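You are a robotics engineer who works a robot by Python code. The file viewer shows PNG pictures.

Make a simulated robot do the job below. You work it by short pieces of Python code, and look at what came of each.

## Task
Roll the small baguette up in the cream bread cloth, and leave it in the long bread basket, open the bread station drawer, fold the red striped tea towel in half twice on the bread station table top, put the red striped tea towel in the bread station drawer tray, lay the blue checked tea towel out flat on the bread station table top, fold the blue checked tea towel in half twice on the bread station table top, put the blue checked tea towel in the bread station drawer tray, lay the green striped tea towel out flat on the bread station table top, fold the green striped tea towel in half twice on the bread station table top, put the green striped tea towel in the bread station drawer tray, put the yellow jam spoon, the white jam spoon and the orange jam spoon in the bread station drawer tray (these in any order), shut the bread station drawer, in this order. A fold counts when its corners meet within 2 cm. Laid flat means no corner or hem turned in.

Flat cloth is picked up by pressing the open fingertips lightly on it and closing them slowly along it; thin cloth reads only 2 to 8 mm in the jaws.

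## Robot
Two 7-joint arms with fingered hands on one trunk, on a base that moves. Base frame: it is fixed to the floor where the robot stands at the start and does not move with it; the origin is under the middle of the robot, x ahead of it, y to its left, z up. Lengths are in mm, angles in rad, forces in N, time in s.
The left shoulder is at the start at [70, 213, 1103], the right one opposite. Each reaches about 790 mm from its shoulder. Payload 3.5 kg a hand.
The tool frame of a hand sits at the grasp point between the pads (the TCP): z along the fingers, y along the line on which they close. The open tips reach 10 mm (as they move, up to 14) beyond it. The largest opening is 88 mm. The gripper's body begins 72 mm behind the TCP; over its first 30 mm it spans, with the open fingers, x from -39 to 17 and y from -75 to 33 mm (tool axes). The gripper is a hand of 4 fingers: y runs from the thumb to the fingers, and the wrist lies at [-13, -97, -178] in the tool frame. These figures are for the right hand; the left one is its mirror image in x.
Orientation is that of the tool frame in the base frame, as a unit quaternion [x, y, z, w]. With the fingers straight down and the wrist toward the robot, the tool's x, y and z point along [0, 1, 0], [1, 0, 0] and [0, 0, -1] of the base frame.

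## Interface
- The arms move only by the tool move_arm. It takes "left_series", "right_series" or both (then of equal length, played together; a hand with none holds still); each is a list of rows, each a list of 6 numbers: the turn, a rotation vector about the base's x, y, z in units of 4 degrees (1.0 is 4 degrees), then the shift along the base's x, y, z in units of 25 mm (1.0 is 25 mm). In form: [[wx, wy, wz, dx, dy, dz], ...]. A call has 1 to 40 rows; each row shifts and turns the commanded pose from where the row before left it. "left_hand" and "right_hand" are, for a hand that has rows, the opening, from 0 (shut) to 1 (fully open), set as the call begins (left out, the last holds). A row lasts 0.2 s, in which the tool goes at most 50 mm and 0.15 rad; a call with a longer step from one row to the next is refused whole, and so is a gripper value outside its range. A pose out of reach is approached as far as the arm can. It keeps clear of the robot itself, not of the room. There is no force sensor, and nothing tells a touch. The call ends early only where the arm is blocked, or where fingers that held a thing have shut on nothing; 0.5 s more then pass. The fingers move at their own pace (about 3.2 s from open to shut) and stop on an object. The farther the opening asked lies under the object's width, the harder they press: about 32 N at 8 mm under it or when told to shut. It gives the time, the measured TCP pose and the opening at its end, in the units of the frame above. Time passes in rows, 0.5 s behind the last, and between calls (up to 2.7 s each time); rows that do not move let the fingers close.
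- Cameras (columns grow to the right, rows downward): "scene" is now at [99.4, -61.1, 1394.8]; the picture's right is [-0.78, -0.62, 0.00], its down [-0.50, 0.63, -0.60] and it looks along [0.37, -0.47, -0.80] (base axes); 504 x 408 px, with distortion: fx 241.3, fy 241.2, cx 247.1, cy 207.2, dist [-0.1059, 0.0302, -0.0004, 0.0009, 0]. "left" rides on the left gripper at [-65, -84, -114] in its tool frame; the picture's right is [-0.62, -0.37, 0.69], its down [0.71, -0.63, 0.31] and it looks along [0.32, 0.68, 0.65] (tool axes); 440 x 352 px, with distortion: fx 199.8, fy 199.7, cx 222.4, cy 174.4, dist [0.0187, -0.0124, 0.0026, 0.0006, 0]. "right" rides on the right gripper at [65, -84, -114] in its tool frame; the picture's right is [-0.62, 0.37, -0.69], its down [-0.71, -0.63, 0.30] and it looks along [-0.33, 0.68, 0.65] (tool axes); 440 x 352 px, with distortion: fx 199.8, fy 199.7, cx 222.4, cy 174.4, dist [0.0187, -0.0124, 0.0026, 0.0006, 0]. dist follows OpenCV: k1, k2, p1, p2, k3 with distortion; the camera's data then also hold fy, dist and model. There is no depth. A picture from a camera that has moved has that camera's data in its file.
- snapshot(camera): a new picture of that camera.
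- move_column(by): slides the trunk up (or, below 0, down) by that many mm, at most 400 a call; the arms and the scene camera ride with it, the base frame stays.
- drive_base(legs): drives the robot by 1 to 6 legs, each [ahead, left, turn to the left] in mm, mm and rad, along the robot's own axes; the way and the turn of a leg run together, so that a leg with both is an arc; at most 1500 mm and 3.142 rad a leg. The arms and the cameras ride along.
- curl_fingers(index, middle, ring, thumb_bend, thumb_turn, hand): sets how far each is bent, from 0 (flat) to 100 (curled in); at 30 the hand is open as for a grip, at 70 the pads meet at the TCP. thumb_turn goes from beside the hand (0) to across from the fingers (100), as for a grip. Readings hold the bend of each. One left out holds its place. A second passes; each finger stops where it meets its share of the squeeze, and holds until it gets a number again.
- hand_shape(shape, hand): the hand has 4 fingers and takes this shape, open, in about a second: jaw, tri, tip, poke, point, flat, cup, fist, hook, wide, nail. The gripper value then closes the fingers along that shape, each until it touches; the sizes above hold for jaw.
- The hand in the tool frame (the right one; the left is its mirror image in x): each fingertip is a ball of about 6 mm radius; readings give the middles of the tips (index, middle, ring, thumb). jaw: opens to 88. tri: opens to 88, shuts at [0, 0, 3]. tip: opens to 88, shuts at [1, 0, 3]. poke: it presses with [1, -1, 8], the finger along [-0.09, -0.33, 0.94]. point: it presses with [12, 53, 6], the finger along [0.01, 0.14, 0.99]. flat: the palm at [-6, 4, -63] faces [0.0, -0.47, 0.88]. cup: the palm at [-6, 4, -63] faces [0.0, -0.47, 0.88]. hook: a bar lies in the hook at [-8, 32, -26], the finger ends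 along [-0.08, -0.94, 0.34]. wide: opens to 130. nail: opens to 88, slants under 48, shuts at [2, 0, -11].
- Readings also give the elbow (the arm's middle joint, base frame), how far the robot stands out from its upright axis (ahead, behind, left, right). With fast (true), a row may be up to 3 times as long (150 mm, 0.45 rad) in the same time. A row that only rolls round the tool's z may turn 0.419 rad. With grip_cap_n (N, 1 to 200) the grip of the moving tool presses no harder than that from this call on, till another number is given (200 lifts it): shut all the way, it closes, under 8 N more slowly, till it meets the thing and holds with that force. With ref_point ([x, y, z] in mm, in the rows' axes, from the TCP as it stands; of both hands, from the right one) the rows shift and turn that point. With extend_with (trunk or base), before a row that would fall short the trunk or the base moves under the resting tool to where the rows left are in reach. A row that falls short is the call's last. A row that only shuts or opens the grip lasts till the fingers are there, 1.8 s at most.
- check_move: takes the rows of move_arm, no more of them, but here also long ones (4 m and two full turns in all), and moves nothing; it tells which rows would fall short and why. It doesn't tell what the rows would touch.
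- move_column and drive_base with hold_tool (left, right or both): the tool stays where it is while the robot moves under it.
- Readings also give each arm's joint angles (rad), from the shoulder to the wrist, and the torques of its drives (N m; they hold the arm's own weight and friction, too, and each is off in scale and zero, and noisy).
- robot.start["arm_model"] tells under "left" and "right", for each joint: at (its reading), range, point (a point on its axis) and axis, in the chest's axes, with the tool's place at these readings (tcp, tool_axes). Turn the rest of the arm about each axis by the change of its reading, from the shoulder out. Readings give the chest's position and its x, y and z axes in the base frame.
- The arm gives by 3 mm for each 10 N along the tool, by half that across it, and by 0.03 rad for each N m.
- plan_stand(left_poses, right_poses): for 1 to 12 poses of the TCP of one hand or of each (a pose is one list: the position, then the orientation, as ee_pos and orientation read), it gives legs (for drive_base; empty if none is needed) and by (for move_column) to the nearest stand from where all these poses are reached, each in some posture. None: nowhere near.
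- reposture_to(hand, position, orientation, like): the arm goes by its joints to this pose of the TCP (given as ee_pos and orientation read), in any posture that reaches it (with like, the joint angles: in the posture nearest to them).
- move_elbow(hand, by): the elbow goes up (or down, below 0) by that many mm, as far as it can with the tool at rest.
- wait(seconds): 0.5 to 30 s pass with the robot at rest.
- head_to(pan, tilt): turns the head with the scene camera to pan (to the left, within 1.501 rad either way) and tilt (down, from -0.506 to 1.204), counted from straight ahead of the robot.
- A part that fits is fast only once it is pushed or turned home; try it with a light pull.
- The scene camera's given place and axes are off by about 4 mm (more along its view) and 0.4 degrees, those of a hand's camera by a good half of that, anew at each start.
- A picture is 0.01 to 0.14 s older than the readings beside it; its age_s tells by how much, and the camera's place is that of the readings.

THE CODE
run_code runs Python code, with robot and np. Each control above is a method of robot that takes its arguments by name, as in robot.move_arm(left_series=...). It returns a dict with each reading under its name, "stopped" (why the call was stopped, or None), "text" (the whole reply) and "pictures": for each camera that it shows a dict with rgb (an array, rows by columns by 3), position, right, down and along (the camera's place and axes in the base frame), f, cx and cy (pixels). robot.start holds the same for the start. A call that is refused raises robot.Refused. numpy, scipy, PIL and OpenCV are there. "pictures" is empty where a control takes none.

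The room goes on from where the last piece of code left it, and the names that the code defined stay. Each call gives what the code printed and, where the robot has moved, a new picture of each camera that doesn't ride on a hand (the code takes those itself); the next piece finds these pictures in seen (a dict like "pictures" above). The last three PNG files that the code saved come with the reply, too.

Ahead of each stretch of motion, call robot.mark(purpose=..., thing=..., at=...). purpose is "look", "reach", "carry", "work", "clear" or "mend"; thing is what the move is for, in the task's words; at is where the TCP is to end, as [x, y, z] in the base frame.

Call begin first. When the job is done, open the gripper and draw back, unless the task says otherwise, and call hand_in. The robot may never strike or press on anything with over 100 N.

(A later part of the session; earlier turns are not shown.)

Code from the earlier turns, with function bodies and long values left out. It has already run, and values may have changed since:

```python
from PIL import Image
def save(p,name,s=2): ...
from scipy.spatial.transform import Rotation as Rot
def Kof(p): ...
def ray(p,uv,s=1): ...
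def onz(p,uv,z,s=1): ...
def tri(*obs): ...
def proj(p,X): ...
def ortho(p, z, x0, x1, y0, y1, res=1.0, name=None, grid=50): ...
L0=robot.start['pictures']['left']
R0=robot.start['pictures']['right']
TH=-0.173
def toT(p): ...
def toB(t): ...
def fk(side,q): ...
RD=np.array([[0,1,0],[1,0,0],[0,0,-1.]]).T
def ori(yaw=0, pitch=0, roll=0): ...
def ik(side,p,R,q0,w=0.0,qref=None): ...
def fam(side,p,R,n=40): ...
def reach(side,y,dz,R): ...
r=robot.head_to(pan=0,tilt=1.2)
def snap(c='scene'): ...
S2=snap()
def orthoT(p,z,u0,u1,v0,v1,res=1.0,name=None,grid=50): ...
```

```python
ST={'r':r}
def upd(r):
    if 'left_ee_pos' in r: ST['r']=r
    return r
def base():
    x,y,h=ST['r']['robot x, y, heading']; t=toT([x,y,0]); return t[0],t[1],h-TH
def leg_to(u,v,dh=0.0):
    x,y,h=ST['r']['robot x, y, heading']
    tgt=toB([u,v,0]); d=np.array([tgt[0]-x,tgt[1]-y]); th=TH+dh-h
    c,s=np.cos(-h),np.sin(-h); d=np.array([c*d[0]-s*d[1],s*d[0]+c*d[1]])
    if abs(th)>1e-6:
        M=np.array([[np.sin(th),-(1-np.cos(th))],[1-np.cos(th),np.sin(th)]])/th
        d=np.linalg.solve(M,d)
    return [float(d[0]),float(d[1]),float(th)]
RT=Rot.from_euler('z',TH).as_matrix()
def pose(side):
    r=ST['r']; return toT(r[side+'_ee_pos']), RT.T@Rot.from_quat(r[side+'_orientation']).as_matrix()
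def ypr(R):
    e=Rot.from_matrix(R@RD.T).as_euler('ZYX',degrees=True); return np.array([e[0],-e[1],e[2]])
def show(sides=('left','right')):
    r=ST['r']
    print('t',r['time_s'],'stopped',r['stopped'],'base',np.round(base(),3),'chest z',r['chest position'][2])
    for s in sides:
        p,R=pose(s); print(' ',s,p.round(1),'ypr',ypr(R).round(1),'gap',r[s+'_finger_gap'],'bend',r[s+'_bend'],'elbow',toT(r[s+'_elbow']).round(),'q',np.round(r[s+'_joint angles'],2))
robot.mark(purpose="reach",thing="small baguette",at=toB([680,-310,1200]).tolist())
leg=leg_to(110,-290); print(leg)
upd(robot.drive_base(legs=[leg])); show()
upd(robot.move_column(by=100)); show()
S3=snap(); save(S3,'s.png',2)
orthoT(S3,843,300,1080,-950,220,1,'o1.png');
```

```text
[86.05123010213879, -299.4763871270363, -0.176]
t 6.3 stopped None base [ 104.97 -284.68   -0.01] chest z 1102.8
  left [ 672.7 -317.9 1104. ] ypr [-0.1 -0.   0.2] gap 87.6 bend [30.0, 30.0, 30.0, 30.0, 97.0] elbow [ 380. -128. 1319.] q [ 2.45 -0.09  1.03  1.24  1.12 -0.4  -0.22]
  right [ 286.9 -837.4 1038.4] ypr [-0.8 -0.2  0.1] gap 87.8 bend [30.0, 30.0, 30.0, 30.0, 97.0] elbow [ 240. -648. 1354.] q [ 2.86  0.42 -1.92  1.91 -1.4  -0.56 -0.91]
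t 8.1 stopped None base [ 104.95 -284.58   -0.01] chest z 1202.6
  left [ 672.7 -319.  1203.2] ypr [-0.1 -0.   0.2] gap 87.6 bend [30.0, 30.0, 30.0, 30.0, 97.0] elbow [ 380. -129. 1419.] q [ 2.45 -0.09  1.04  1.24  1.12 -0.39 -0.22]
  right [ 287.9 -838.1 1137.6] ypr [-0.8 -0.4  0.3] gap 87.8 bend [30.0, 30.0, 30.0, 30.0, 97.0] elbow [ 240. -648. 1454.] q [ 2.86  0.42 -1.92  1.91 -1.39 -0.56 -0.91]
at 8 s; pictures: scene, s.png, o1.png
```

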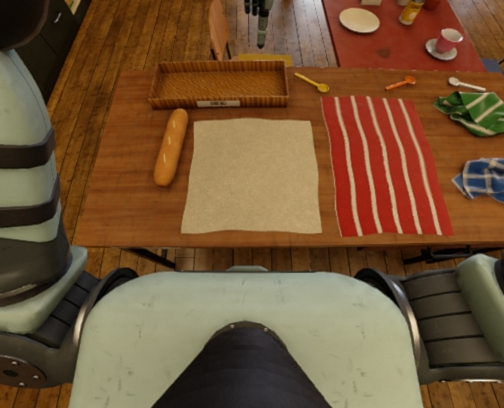

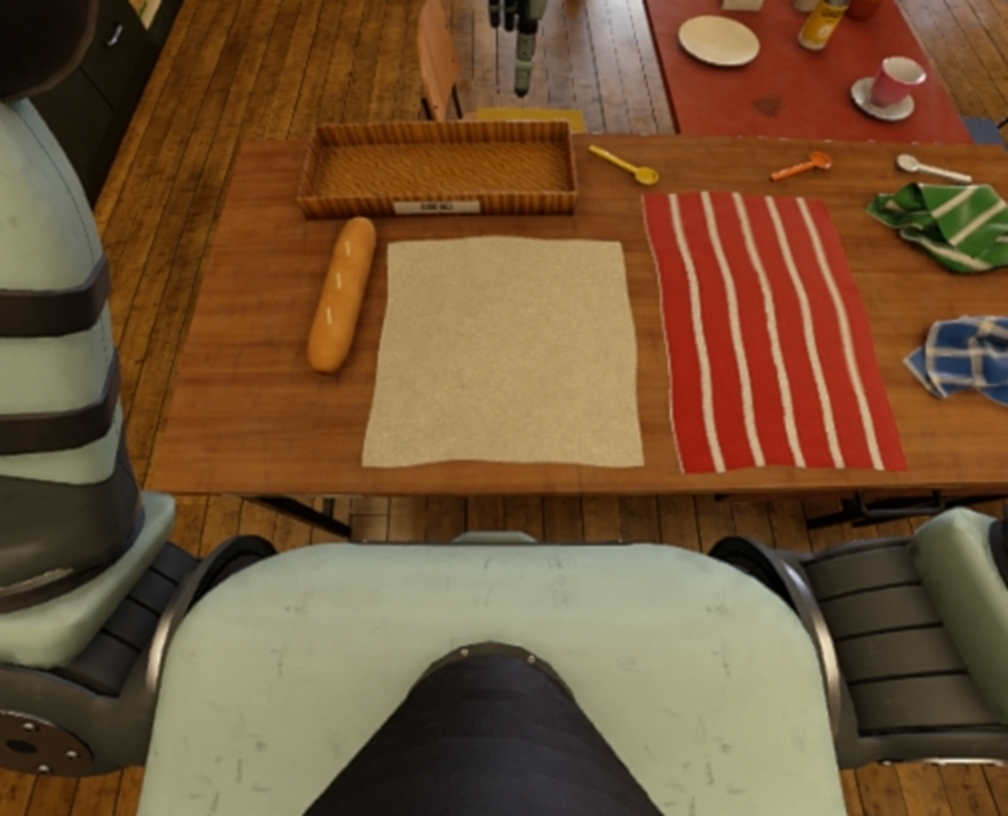

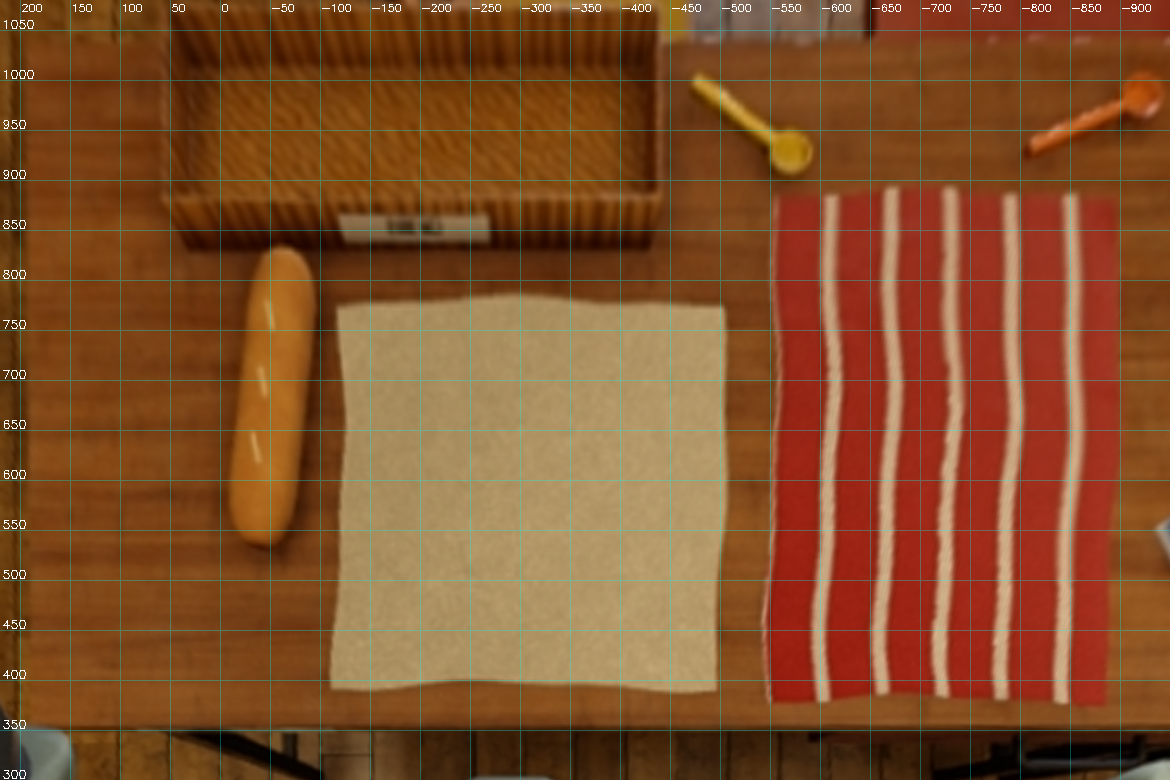

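```python
from scipy.interpolate import PchipInterpolator
CMD={}
def meas(s):
    p,R=pose(s); return np.r_[p,ypr(R)]
def sync(*sides):
    for s in sides or ('left','right'): CMD[s]=meas(s)
def rows_from(P):
    out=[]
    for a,b in zip(P[:-1],P[1:]):
        dR=RT@ori(*b[3:])@ori(*a[3:]).T@RT.T
        w=Rot.from_matrix(dR).as_rotvec(degrees=True)/4
        out.append([float(x) for x in np.r_[w,toB(b[:3]-a[:3])/25]])
    return out
def plan(W,v=38,w=7.0,ease=True,lin=False,n=None):
    # W: side -> list of 6-vectors (same count)
    K={s:np.array([CMD[s]]+[np.array(x,float) for x in W[s]]) for s in W}
    m=len(next(iter(K.values())))
    seg=np.zeros(m-1)
    for s,k in K.items():
        for i in range(m-1):
            ang=np.degrees(Rot.from_matrix(ori(*k[i+1,3:])@ori(*k[i,3:]).T).magnitude())
            ang=max(ang,np.abs(k[i+1,3:]-k[i,3:]).max())
            seg[i]=max(seg[i],np.linalg.norm(k[i+1,:3]-k[i,:3])/v,ang/w,1e-3)
    S=np.r_[0,np.cumsum(seg)]
    N=n or max(1,int(np.ceil(S[-1]+(1.0 if ease and S[-1]>1.5 else 0))))
    while True:
        if ease and N>=3:
            wt=np.ones(N); wt[0]=wt[-1]=0.45
        else: wt=np.ones(N)
        t=np.r_[0,np.cumsum(wt)]/wt.sum()*S[-1]
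        P={s:(np.stack([np.interp(t,S,k[:,j]) for j in range(6)],1) if lin or m==2 else PchipInterpolator(S,k)(t)) for s,k in K.items()}
        Rw={s:rows_from(P[s]) for s in P}
        ok=all(np.linalg.norm(r[3:])*25<=49 and np.radians(np.linalg.norm(r[:3])*4)<=0.147 for s in Rw for r in Rw[s])
        if ok: return P,Rw
        N+=1
def chk(left=None,right=None,**kw):
    W={s:x for s,x in (('left',left),('right',right)) if x is not None}
    P,Rw=plan(W,**kw)
    print(len(next(iter(Rw.values()))),'rows:',robot.check_move(**{s+'_series':Rw[s][:40] for s in Rw})['text'])
def send(P,Rw,lh=None,rh=None,pre=0,post=0,quiet=False,**extra):
    Rw={s:[[0.]*6]*pre+Rw[s]+[[0.]*6]*post for s in Rw}
    N=len(next(iter(Rw.values())))
    for i in range(0,N,40):
        a={s+'_series':Rw[s][i:i+40] for s in Rw}
        if i==0:
            if lh is not None: a['left_hand']=float(lh)
            if rh is not None: a['right_hand']=float(rh)
        r=upd(robot.move_arm(**a,**extra))
        if r['stopped']: break
    for s in P: CMD[s]=P[s][-1].copy()
    if r['stopped']:
        print('STOPPED:',r['stopped']); sync(*P.keys())
    if not quiet:
        show(tuple(P.keys()))
        for s in P: print('   err',s,(meas(s)-CMD[s]).round(1))
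    return r
def go(left=None,right=None,lh=None,rh=None,pre=0,post=0,quiet=False,extra={},**kw):
    W={s:x for s,x in (('left',left),('right',right)) if x is not None}
    P,Rw=plan(W,**kw)
    return send(P,Rw,lh,rh,pre,post,quiet,**extra)
def mark(purpose,thing,t): robot.mark(purpose=purpose,thing=thing,at=[float(x) for x in toB(np.array(t[:3],float))])
sync(); print(CMD)
chk(left=[[665,-59,980,-96,0,0]],right=[[450,-480,1000,0,0,0]])
chk(left=[[665,-59,980,-96,0,0],[665,-59,866,-96,0,0],[640,-150,950,-60,0,0],[545,-303,870,0,0,0]],v=48,w=8)
L3=snap('left');R3=snap('right');save(L3,'left.png');save(R3,'right.png')
```

```text
{'left': array([ 672.75, -318.96, 1203.2 ,   -0.07,   -0.01,    0.16]), 'right': array([ 287.86, -838.06, 1137.6 ,   -0.8 ,   -0.35,    0.29])}
15 rows: right hand would fall short: row 6, 7, 8, 9, 10, 11, 12, 13, 14, 15 (row 6: joint 4 at its end (1 is at the shoulder); short by 14.0 mm and 0.0 rad; the last pose is in reach with the trunk moved by -200.0 mm; with extend_with the robot looks for a place from which the rows are in reach)
left fingertips at the last pose, as now bent (base frame): [[626.0, -216.0, 979.0], [639.0, -221.0, 978.0], [652.0, -225.0, 981.0], [658.0, -122.0, 980.0]]
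right fingertips at the last pose, as now bent (base frame): [[408.0, -551.0, 999.0], [406.0, -565.0, 998.0], [404.0, -579.0, 1002.0], [309.0, -539.0, 1000.0]]
46 rows: every row is in reach
left fingertips at the last pose, as now bent (base frame): [[580.0, -366.0, 931.0], [589.0, -356.0, 930.0], [597.0, -344.0, 933.0], [503.0, -305.0, 932.0]]
at 8 s; pictures: scene, left.png, right.png
```

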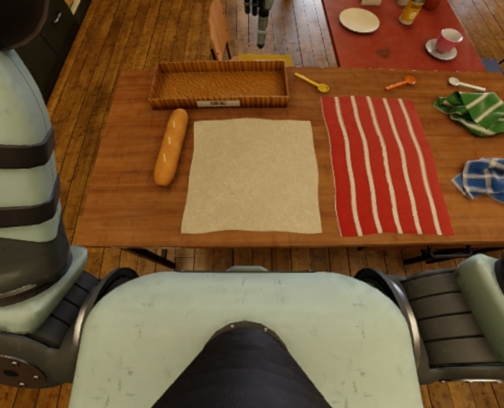

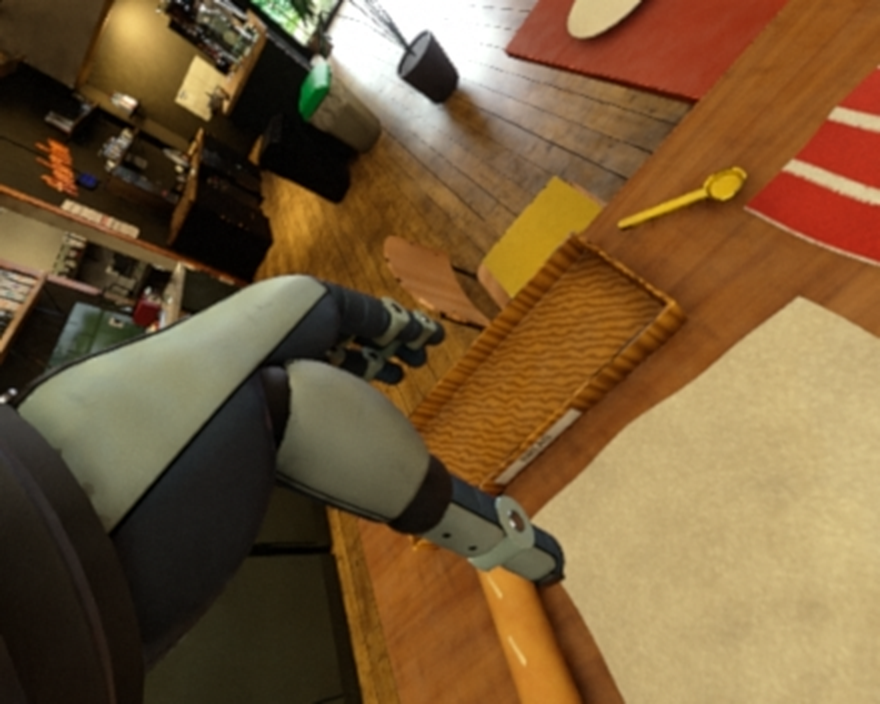

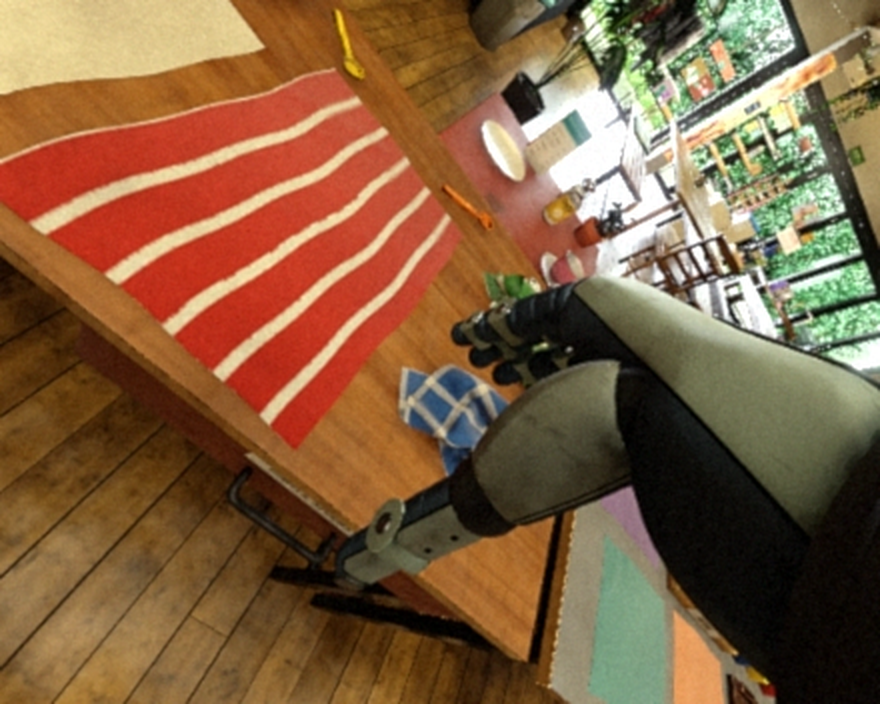

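```python
def ikT(side,P6,q0=None,b=None,cz=None):
    b=base() if b is None else b; cz=ST['r']['chest position'][2] if cz is None else cz
    Rb=Rot.from_euler('z',b[2]).as_matrix()
    p=Rb.T@(np.array(P6[:3],float)-np.array([b[0]+4,b[1]-3,cz])); R=Rb.T@ori(*P6[3:])
    if q0 is None: q0=np.array([1.6,0.3,0.8,1.9,0.8,0.8,0.]) if side=='left' else np.array([1.6,0.3,-0.8,1.9,-0.8,0.8,0.])
    return ik(side,p,R,q0,w=0.5)
for z in (850,900,950,1000):
    print(z,[(u,round(ikT('right',[u,-460,z,0,0,0])[0][3],2),round(ikT('right',[u,-460,z,0,0,0])[1])) for u in (380,415,450,500,550)])
chk(right=[[430,-700,1000,0,0,0],[430,-560,900,0,0,0],[415,-465,850,0,0,0]])
chk(right=[[480,-720,1040,0,0,0],[480,-620,960,0,0,0]])
```

```text
850 [(380, np.float64(2.49), 34), (415, np.float64(2.49), 13), (450, np.float64(2.46), 0), (500, np.float64(2.32), 0), (550, np.float64(2.16), 0)]
900 [(380, np.float64(2.49), 69), (415, np.float64(2.49), 45), (450, np.float64(2.49), 20), (500, np.float64(2.42), 0), (550, np.float64(2.25), 0)]
950 [(380, np.float64(2.49), 88), (415, np.float64(2.49), 64), (450, np.float64(2.49), 39), (500, np.float64(2.49), 1), (550, np.float64(2.32), 0)]
1000 [(380, np.float64(2.49), 95), (415, np.float64(2.49), 71), (450, np.float64(2.49), 46), (500, np.float64(2.49), 9), (550, np.float64(2.35), 0)]
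15 rows: right hand would fall short: row 9, 10, 11, 12, 13, 14, 15 (row 9: joint 4 at its end (1 is at the shoulder); short by 29.0 mm and 0.0 rad; the last pose is in reach with the trunk moved by 50.0 mm; with extend_with the robot looks for a place from which the rows are in reach)
right fingertips at the last pose, as now bent (base frame): [[376.0, -531.0, 850.0], [375.0, -545.0, 849.0], [372.0, -559.0, 852.0], [278.0, -519.0, 850.0]]
11 rows: every row is in reach
right fingertips at the last pose, as now bent (base frame): [[413.0, -695.0, 960.0], [412.0, -709.0, 959.0], [410.0, -723.0, 962.0], [315.0, -683.0, 960.0]]
at 8 s; pictures: scene
```

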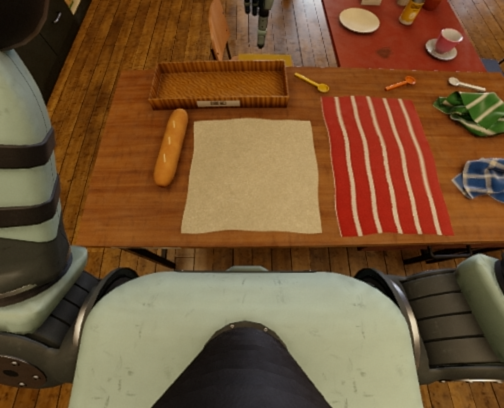

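```python
mark("reach","small baguette",[665,-59,950])
upd(robot.move_column(by=68)); sync()
chk(left=[[660,-130,1060,-70,0,0],[665,-59,950,-96,0,0]],right=[[480,-700,1040,0,0,0],[480,-560,960,0,0,0]])
chk(right=[[480,-700,1040,0,0,0],[480,-560,960,0,0,0],[430,-480,890,0,0,0],[415,-470,850,0,0,0]])
```

```text
16 rows: every row is in reach
left fingertips at the last pose, as now bent (base frame): [[625.0, -216.0, 950.0], [638.0, -221.0, 949.0], [652.0, -225.0, 952.0], [657.0, -123.0, 951.0]]
right fingertips at the last pose, as now bent (base frame): [[424.0, -636.0, 959.0], [423.0, -650.0, 959.0], [421.0, -664.0, 962.0], [326.0, -624.0, 960.0]]
18 rows: right hand would fall short: row 16 (row 16: the arm would meet the robot's body; short by 9.0 mm and 0.0 rad; another posture of the arm reaches the last pose; with extend_with the robot looks for a place from which the rows are in reach)
right fingertips at the last pose, as now bent (base frame): [[376.0, -536.0, 850.0], [374.0, -550.0, 849.0], [372.0, -564.0, 852.0], [277.0, -524.0, 851.0]]
at 9 s; pictures: scene
```

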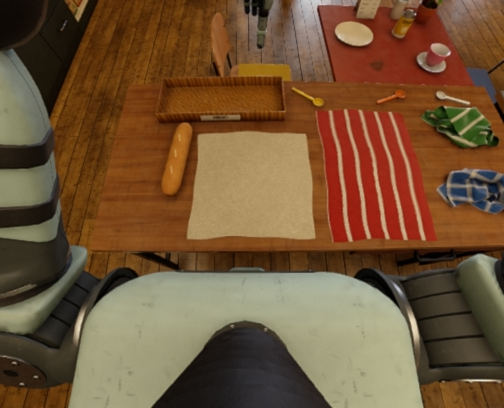

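```python
S4=seen['scene']
go(left=[[660,-130,1060,-70,0,0],[665,-59,950,-96,0,0]],right=[[480,-700,1040,0,0,0],[480,-560,960,0,0,0]])
L4=snap('left');R4=snap('right');save(L4,'left.png');save(R4,'right.png')
```

```text
t 13.8 stopped None base [ 104.95 -284.58   -0.01] chest z 1270.4
  left [663.8 -57.7 951.8] ypr [-95.8   0.2   0.1] gap 87.6 bend [30.0, 30.0, 30.0, 30.0, 97.0] elbow [ 443.   63. 1303.] q [ 1.79  0.55  0.54  1.11  0.09 -0.99 -2.05]
  right [ 479.6 -557.8  961.5] ypr [ 0.1  0.2 -0.1] gap 87.8 bend [30.0, 30.0, 30.0, 30.0, 97.0] elbow [ 447. -513. 1399.] q [ 2.1  -0.02 -0.57  2.47 -0.9   0.82 -0.65]
   err left [-1.2  1.3  1.8  0.2  0.2  0.1]
   err right [-0.4  2.2  1.5  0.1  0.2 -0.1]
at 14 s; pictures: scene, left.png, right.png
```

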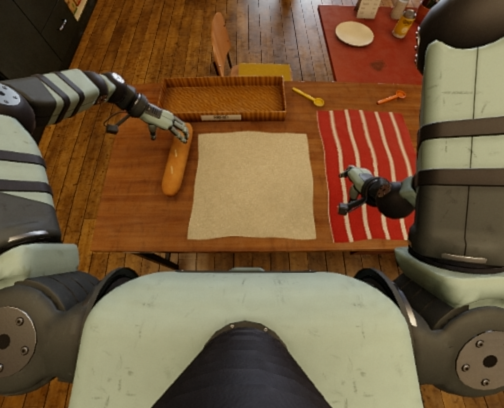

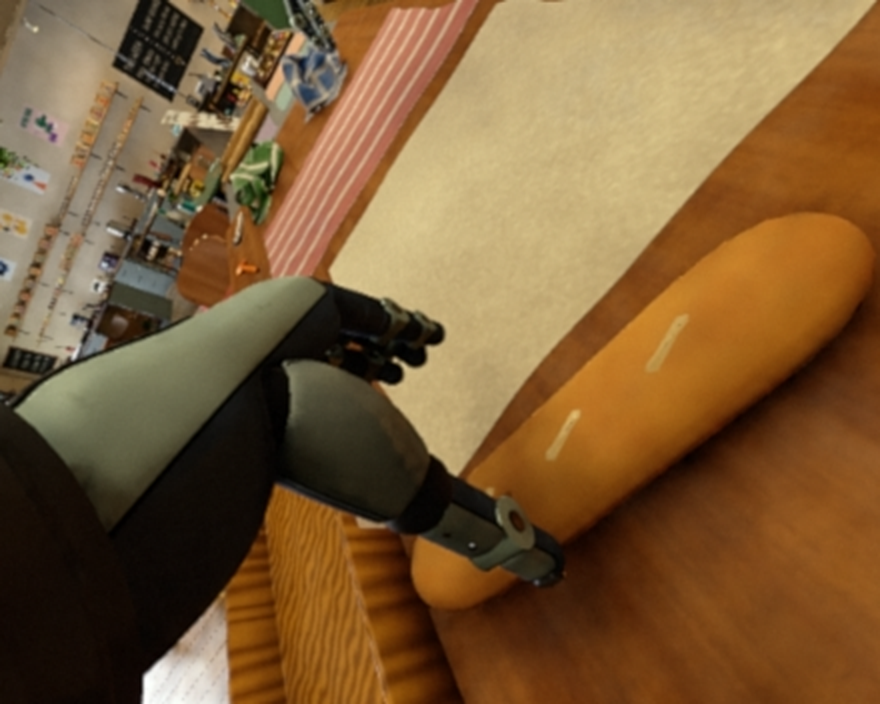

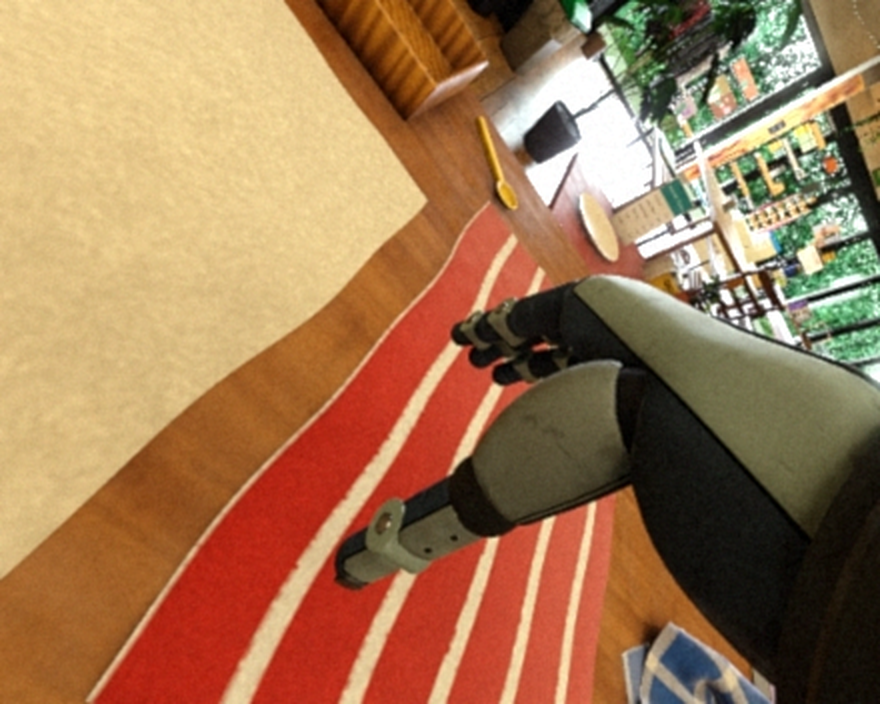

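```python
def triT(*o):
    x,e=tri(*o); return toT(x).round(1),e
print(triT((L0,(812,337),2),(L4,(667,343),2)),triT((L0,(753,270),2),(L4,(563,435),2)))
print(triT((S2,(917,321),3),(L4,(667,343),2)),triT((S2,(927,272),3),(L4,(563,435),2)))
print('B',triT((L3,(798,297),2),(R4,(427,202),2)),triT((L3,(798,297),2),(R4,(427,202),2),(R3,(264,49),2),(R0,(498,248),2)))
print('red far left',triT((L3,(746,208),2),(R4,(491,202),2),(R3,(336,70),2)))
print('C',triT((L4,(497,2),2),(R0,(335,377),2)))
# silhouette tangents in the cross-section plane
ax=np.array([np.cos(np.radians(-5.9)),np.sin(np.radians(-5.9)),0]); lat=np.array([-ax[1],ax[0],0]); c0=np.array([665,-59,0])
def tang(p,uv,s):
    o,d=ray(p,uv,s); o=toT(o)-c0; d=toT(d)
    t=(868-o[2])/d[2]
    o2=np.array([o@lat,o[2]]); d2=np.array([d@lat,d[2]]); n=np.array([d2[1],-d2[0]]); n/=np.linalg.norm(n)
    if n[0]<0:n=-n
    return n.round(3),round(float(n@(o2-np.array([0,868]))),1),'along',round(float((o+t*d)@ax))
for nm,p,uv,s in [('L4',L4,(560,387),2),('L4',L4,(640,308),2),('L4',L4,(640,485),2),('L4',L4,(720,428),2),('L0',L0,(730,330),2),('L0',L0,(810,265),2),('S2',S2,(886,300),3),('S2',S2,(954,300),3),('S3',S3,(322,297),2),('S3',S3,(363,297),2)]:
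    print(nm,tang(p,uv,s))
orthoT(L4,868,480,850,-200,80,0.5,'o1.png');orthoT(L0,868,480,850,-200,80,0.5,'o2.png');orthoT(S2,868,480,850,-200,80,0.5,'o3.png');
```

```text
(array([593.3, -56.7, 880.7]), [1.1, 1.1]) (array([658.3, -64.8, 877.4]), [0.6, 0.6])
(array([594.1, -50.7, 894.7]), [1.6, 1.6]) (array([653.2, -55.7, 896.6]), [1.2, 1.2])
B (array([ 760.7, -505.6,  842.4]), [0.9, 0.9]) (array([ 760. , -505.2,  840.7]), [1.0, 2.5, 3.0, 0.2])
red far left (array([ 867.3, -557.9,  845. ]), [0.9, 3.0, 2.8])
C (array([ 377.1, -497.6,  844.9]), [0.6, 0.6])
L4 (array([ 0.86, -0.51]), -28.1, 'along', -19)
L4 (array([ 0.86, -0.51]), -29.0, 'along', -77)
L4 (array([ 0.96, -0.26]), 29.8, 'along', -19)
L4 (array([ 0.97, -0.26]), 31.2, 'along', -60)
L0 (array([ 1.  , -0.01]), 28.6, 'along', -36)
L0 (array([ 0.98, -0.19]), -34.3, 'along', -19)
S2 (array([1.  , 0.03]), 31.2, 'along', -26)
S2 (array([ 1.  , -0.09]), -30.4, 'along', -6)
S3 (array([0.89, 0.45]), 24.0, 'along', -18)
S3 (array([0.93, 0.37]), -34.3, 'along', -13)
at 14 s; pictures: o1.png, o2.png, o3.png
```

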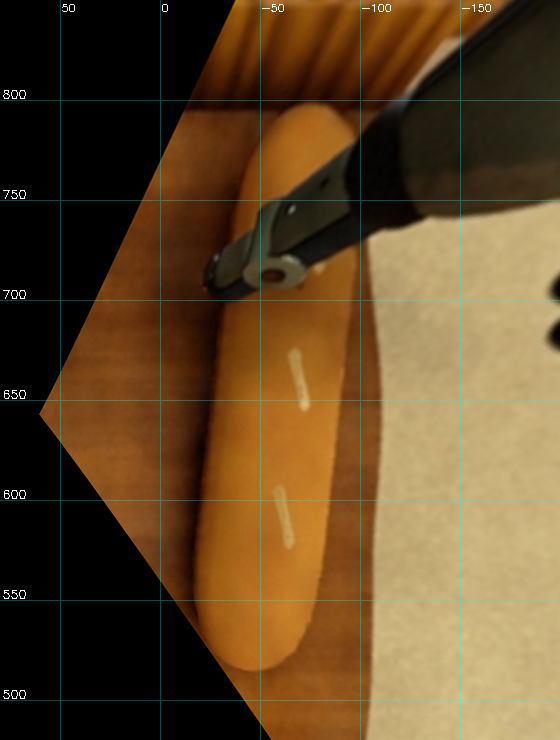

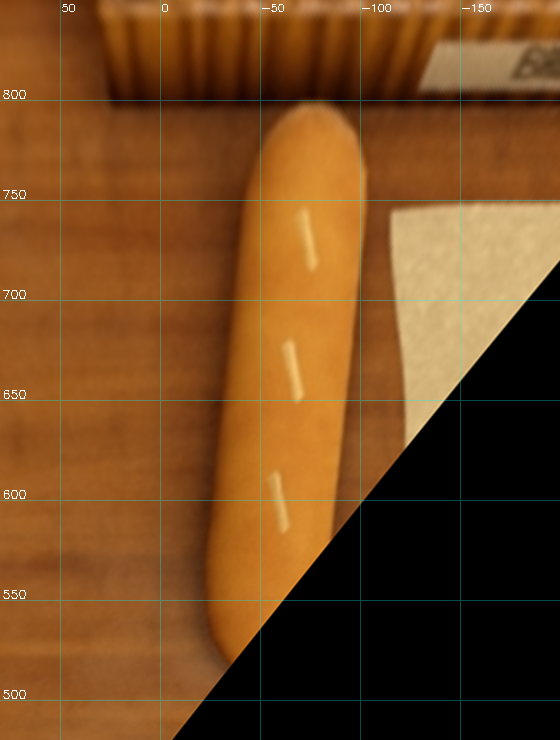

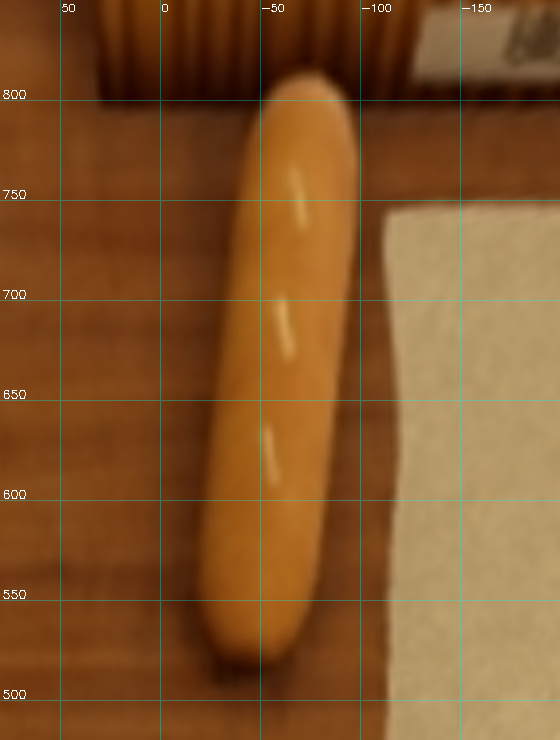

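```python
CAL=[]  # scene pictures with readings, for calibrating the head camera
def keep(): 
    p=snap(); CAL.append((p,dict(ST['r']))); return p
keep(); sync()
mark("reach","small baguette",[653,-58,866])
go(left=[[654,-58,915,-96,0,0],[653,-58,866,-96,0,0]],v=25)
def grip(lh=None,rh=None,n=1,quiet=False,**extra):
    a={}
    if lh is not None: a['left_series']=[[0.]*6]*n; a['left_hand']=float(lh)
    if rh is not None: a['right_series']=[[0.]*6]*n; a['right_hand']=float(rh)
    r=upd(robot.move_arm(**a,**extra))
    if not quiet:
        ss=[s for s in ('left','right') if s+'_series' in a]
        show(ss)
        for s in ss: print('   tips',r[s+'_fingertips'],'err',(meas(s)-CMD[s]).round(1))
    return r
grip(lh=0.5,grip_cap_n=12)
save(snap('left'),'left.png')
```

```text
t 15.5 stopped None base [ 104.95 -284.58   -0.01] chest z 1270.4
  left [652.5 -57.7 865.8] ypr [-96.1  -0.1  -0.1] gap 87.6 bend [30.0, 30.0, 30.0, 30.0, 97.0] elbow [ 449.   49. 1240.] q [ 1.55  0.5   0.56  0.95 -0.01 -0.94 -2.08]
   err left [-0.5  0.3 -0.2 -0.1 -0.1 -0.1]
t 17.6 stopped None base [ 104.97 -284.68   -0.01] chest z 1270.4
  left [652.6 -57.1 866. ] ypr [-96.1  -0.1  -0.2] gap 52.5 bend [46.0, 45.0, 46.0, 47.0, 99.0] elbow [ 449.   49. 1240.] q [ 1.55  0.5   0.56  0.95 -0.01 -0.95 -2.08]
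   tips [[-5.3, 33.1, 3.1], [8.8, 33.0, 2.9], [22.2, 33.0, 0.2], [-1.0, -32.5, 3.3]] err [-0.4  0.9  0.  -0.1 -0.1 -0.2]
at 18 s; pictures: scene, left.png
```

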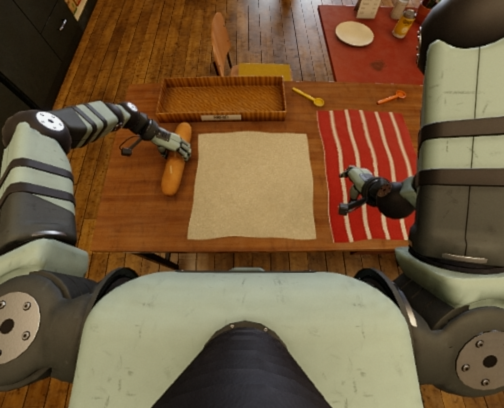

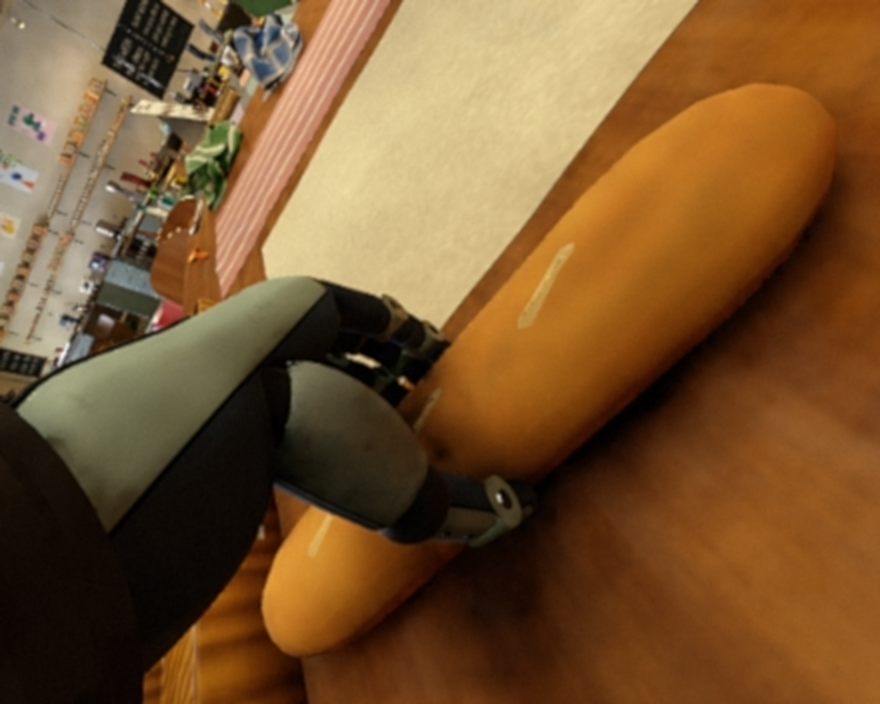

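```python
keep()
mark("carry","small baguette",[549,-308,868])
go(left=[[648,-60,895,-96,0,0],[595,-190,915,-48,0,0],[549,-308,885,0,0,0]],v=35)
S5=keep();L5=snap('left');R5=snap('right');save(L5,'left.png');save(R5,'right.png')
orthoT(S5,887,330,850,-560,-60,0.6,'o1.png');
```

```text
t 22.2 stopped None base [ 104.95 -284.58   -0.01] chest z 1271.1
  left [ 548.4 -308.4  886. ] ypr [-0.2  0.  -0.2] gap 53.3 bend [46.0, 45.0, 46.0, 46.0, 99.0] elbow [ 475. -104. 1231.] q [1.48 0.   1.12 1.73 1.27 0.8  0.21]
   err left [-0.6 -0.4  1.  -0.2  0.  -0.2]
at 22 s; pictures: scene, left.png, right.png, o1.png
```

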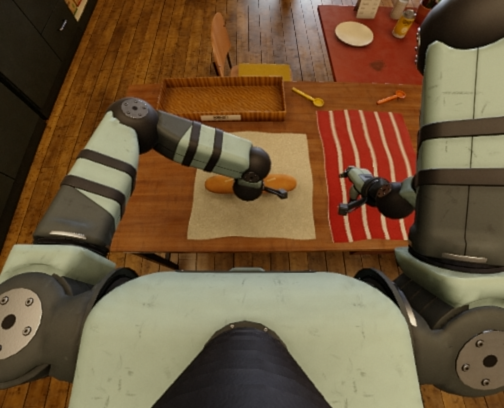

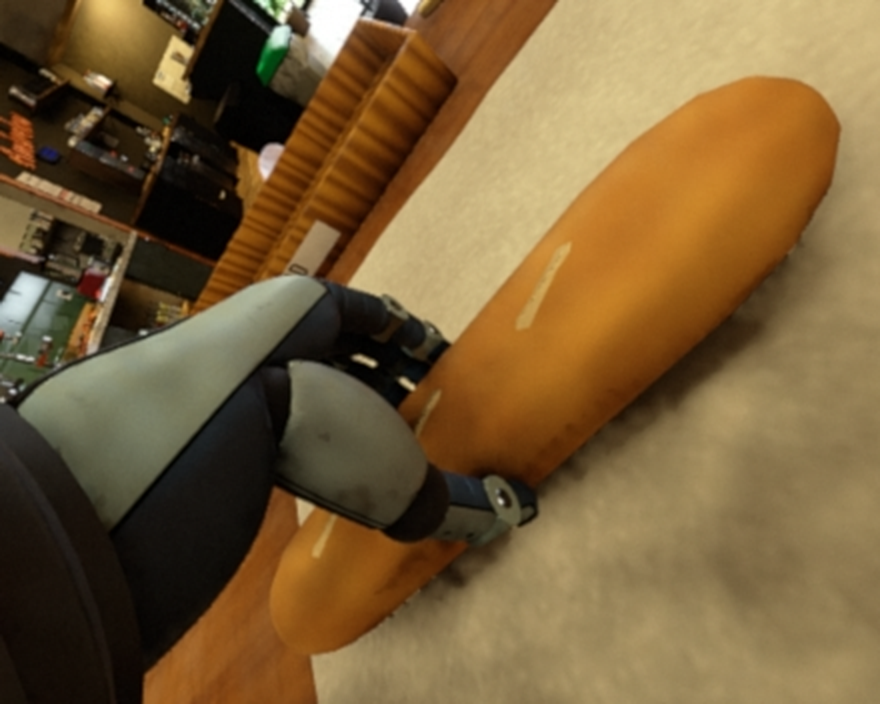

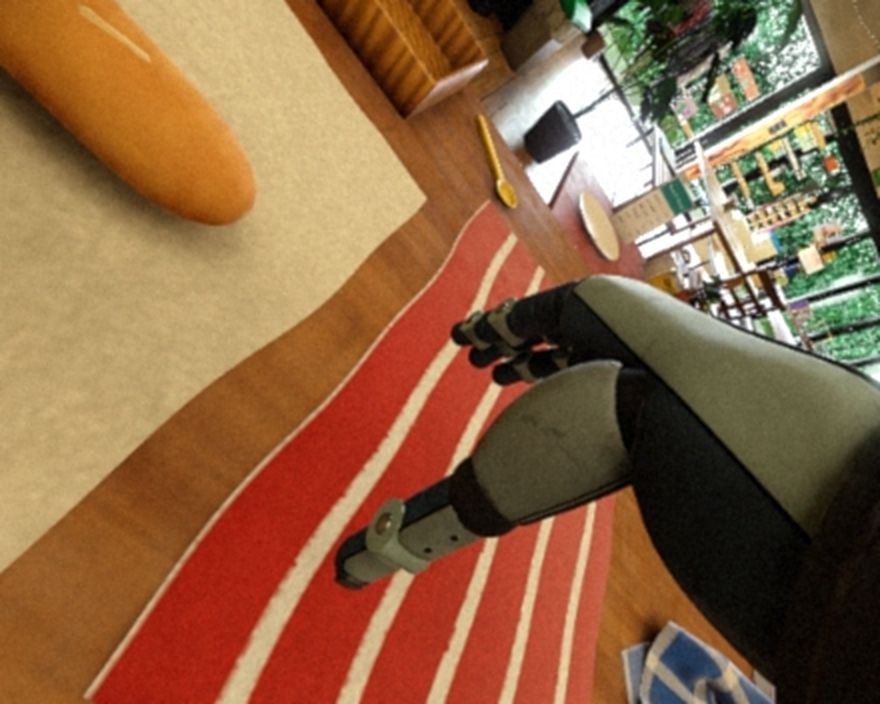

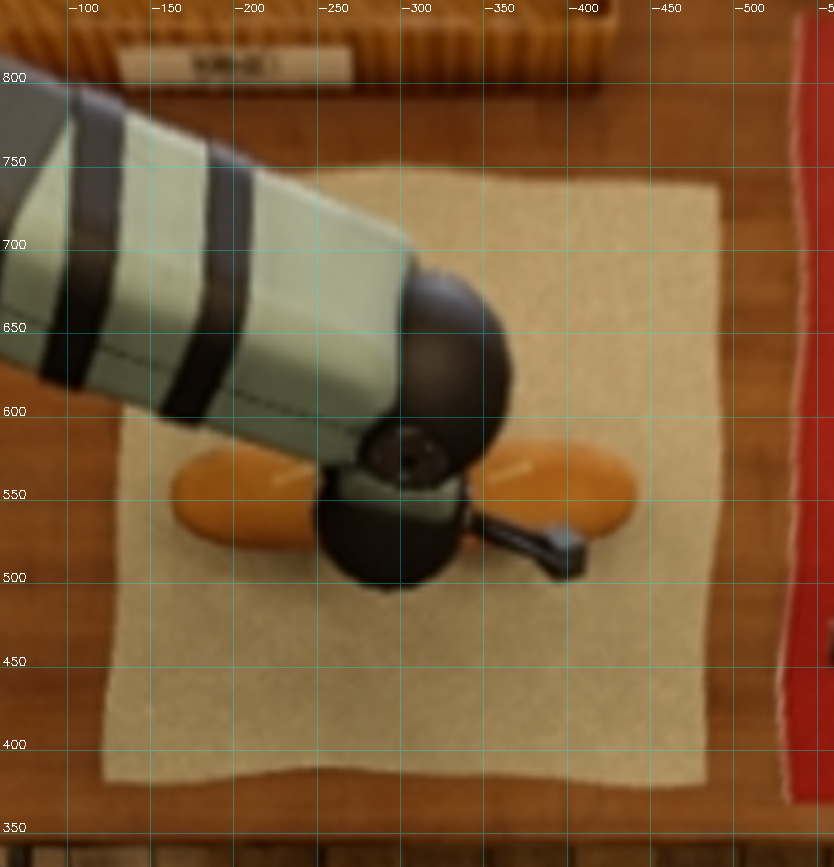

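```python
go(left=[[549,-308,868,0,0,0]],v=12,quiet=True)
mark("clear","small baguette",[549,-308,925])
grip(lh=0.85,quiet=True)
go(left=[[549,-308,900,0,0,0],[535,-295,928,0,0,0]],v=30,quiet=True)
W=dict(left=[[450,-180,925,0,0,0],[414,-135,875,0,0,0]],right=[[440,-500,915,0,0,0],[412,-472,875,0,0,0]])
chk(**W)
```

```text
7 rows: every row is in reach
left fingertips at the last pose, as now bent (base frame): [[425.0, -216.0, 872.0], [428.0, -202.0, 872.0], [430.0, -189.0, 875.0], [341.0, -196.0, 872.0]]
right fingertips at the last pose, as now bent (base frame): [[373.0, -540.0, 873.0], [371.0, -554.0, 872.0], [369.0, -567.0, 875.0], [274.0, -527.0, 874.0]]
at 26 s; pictures: scene
```

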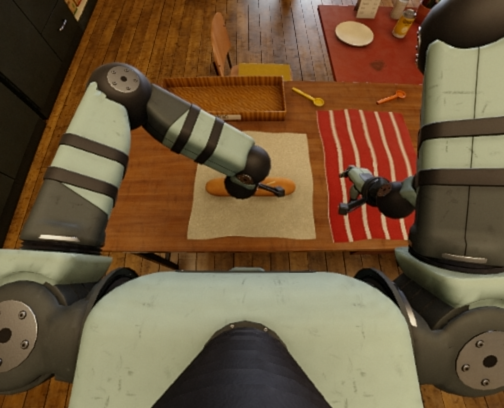

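```python
mark("reach","cream bread cloth",[414,-135,856])
go(**W,lh=0.42,rh=0.42,v=30)
print(ST['r']['left_fingertips'],ST['r']['right_fingertips'])
S6=keep();L6=snap('left');R6=snap('right');save(L6,'left.png');save(R6,'right.png')
a=orthoT(L6,844,330,650,-560,-60,0.6);b=orthoT(R6,844,330,650,-560,-60,0.6);Image.fromarray(np.vstack([a,b])).save('o1.png')
```

```text
t 30.2 stopped None base [ 104.95 -284.58   -0.01] chest z 1271.6
  left [ 413.8 -134.8  875.2] ypr [-0.1 -0.2 -0.4] gap 35.9 bend [53.0, 53.0, 53.0, 55.0, 100.0] elbow [ 445. -208. 1234.] q [ 1.53 -0.44  0.25  2.41  1.49  1.11  1.68]
  right [ 411.1 -474.2  875.4] ypr [-0.1 -0.2  0.3] gap 36.3 bend [54.0, 53.0, 53.0, 54.0, 100.0] elbow [ 425. -667. 1250.] q [ 1.58  0.63  0.54  2.44  0.49  1.35 -0.32]
   err left [-0.2  0.2  0.2 -0.1 -0.2 -0.4]
   err right [-0.9 -2.2  0.4 -0.1 -0.2  0.3]
[[-4.4, 23.2, 2.7], [9.8, 24.8, 3.8], [22.7, 24.7, -0.1], [-0.2, -24.7, 3.2]] [[5.1, 23.7, 2.6], [-8.5, 23.4, 2.8], [-23.3, 25.5, 0.1], [0.7, -24.3, 2.1]]
at 30 s; pictures: scene, left.png, right.png, o1.png
```

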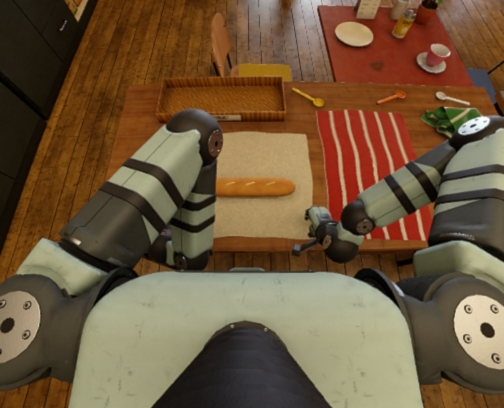

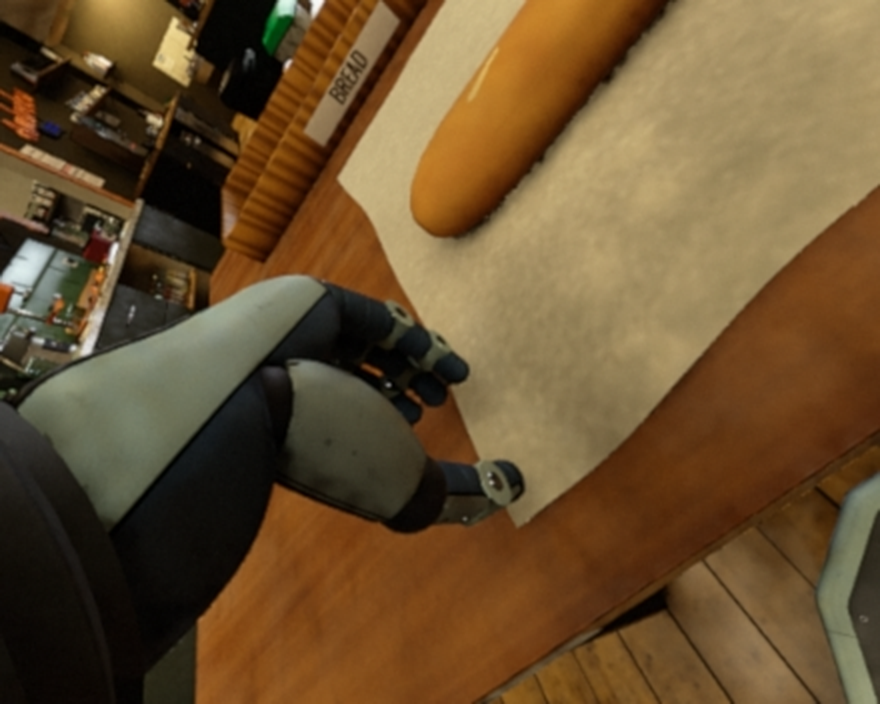

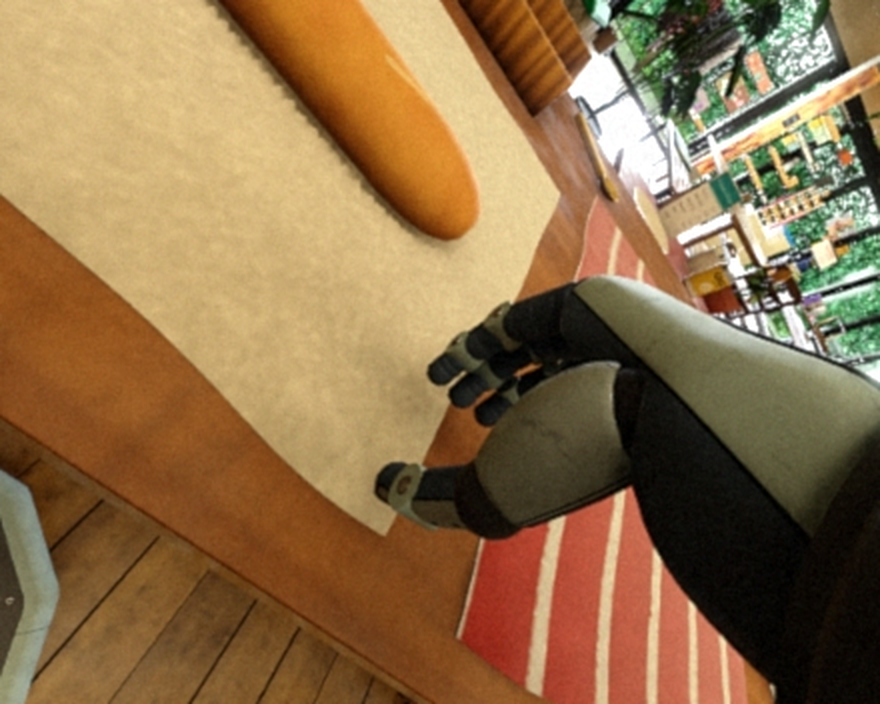

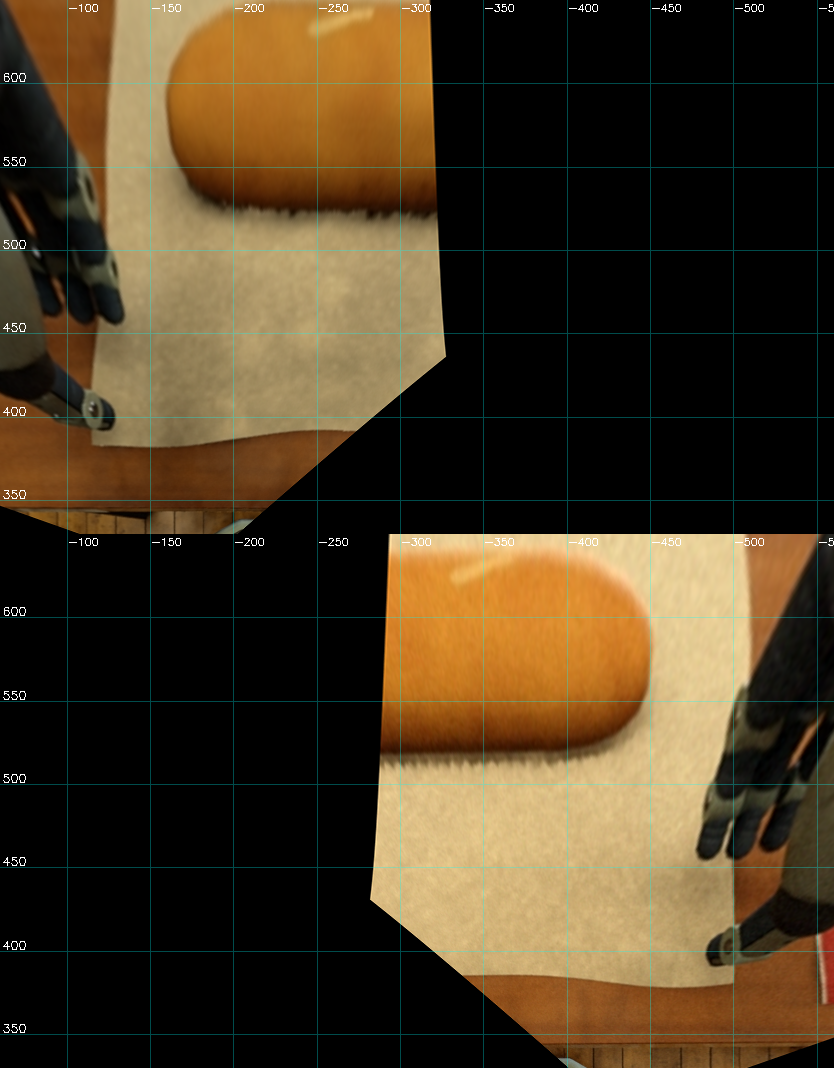

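```python
def tq(): 
    r=ST['r']; return {s:np.array(r[s+'_joint torques']) for s in ('left','right')}
def info():
    r=ST['r']
    for s in ('left','right'):
        print(s,'err',(meas(s)-CMD[s]).round(1),'z',meas(s)[2].round(1),'tq',r[s+'_joint torques'],'bend',r[s+'_bend'],'tipz',[t[2] for t in r[s+'_fingertips']],'gap',r[s+'_finger_gap'])
info()
go(left=[[417,-138,855,0,0,0]],right=[[414,-474,855,0,0,0]],v=10,quiet=True); info()
go(left=[[417,-138,851.5,0,0,0]],right=[[414,-474,851.5,0,0,0]],v=10,quiet=True); info()
L7=snap('left');R7=snap('right');save(L7,'left.png');save(R7,'right.png')
```

```text
left err [-0.2  0.2  0.2 -0.1 -0.2 -0.4] z 875.2 tq [9.13, -1.5, -0.39, 2.49, 0.72, 0.27, -0.29] bend [53.0, 53.0, 53.0, 55.0, 100.0] tipz [2.7, 3.8, -0.1, 3.2] gap 35.9
right err [-0.9 -2.2  0.4 -0.1 -0.2  0.3] z 875.4 tq [5.41, -0.41, 2.96, 3.28, -0.25, 0.53, -0.01] bend [54.0, 53.0, 53.0, 54.0, 100.0] tipz [2.6, 2.8, 0.1, 2.1] gap 36.3
left err [-1.2  0.9  0.2 -0.1 -0.2 -0.3] z 855.2 tq [9.68, -1.5, -0.14, 2.28, 0.61, 0.33, -0.35] bend [53.0, 53.0, 53.0, 55.0, 100.0] tipz [2.7, 3.8, -0.1, 3.2] gap 35.9
right err [-1.4 -0.7 -0.4 -0.2 -0.2  0.3] z 854.6 tq [6.66, -1.26, 2.18, 3.02, -0.11, 0.48, 0.06] bend [54.0, 53.0, 53.0, 54.0, 100.0] tipz [2.6, 2.8, 0.1, 2.1] gap 36.3
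left err [-0.6  0.8  0.5 -0.1 -0.2 -0.3] z 852.0 tq [9.77, -0.9, -0.47, 2.26, 0.42, 0.3, -0.34] bend [53.0, 53.0, 53.0, 55.0, 100.0] tipz [2.7, 2.1, -0.1, 3.2] gap 35.9
right err [-0.9 -0.2  0.4 -0.2 -0.1  0.2] z 851.9 tq [5.93, -1.08, 2.1, 2.72, -0.12, 0.4, 0.05] bend [54.0, 53.0, 53.0, 54.0, 100.0] tipz [2.6, 2.8, 0.1, 2.1] gap 36.3
at 33 s; pictures: scene, left.png, right.png
```

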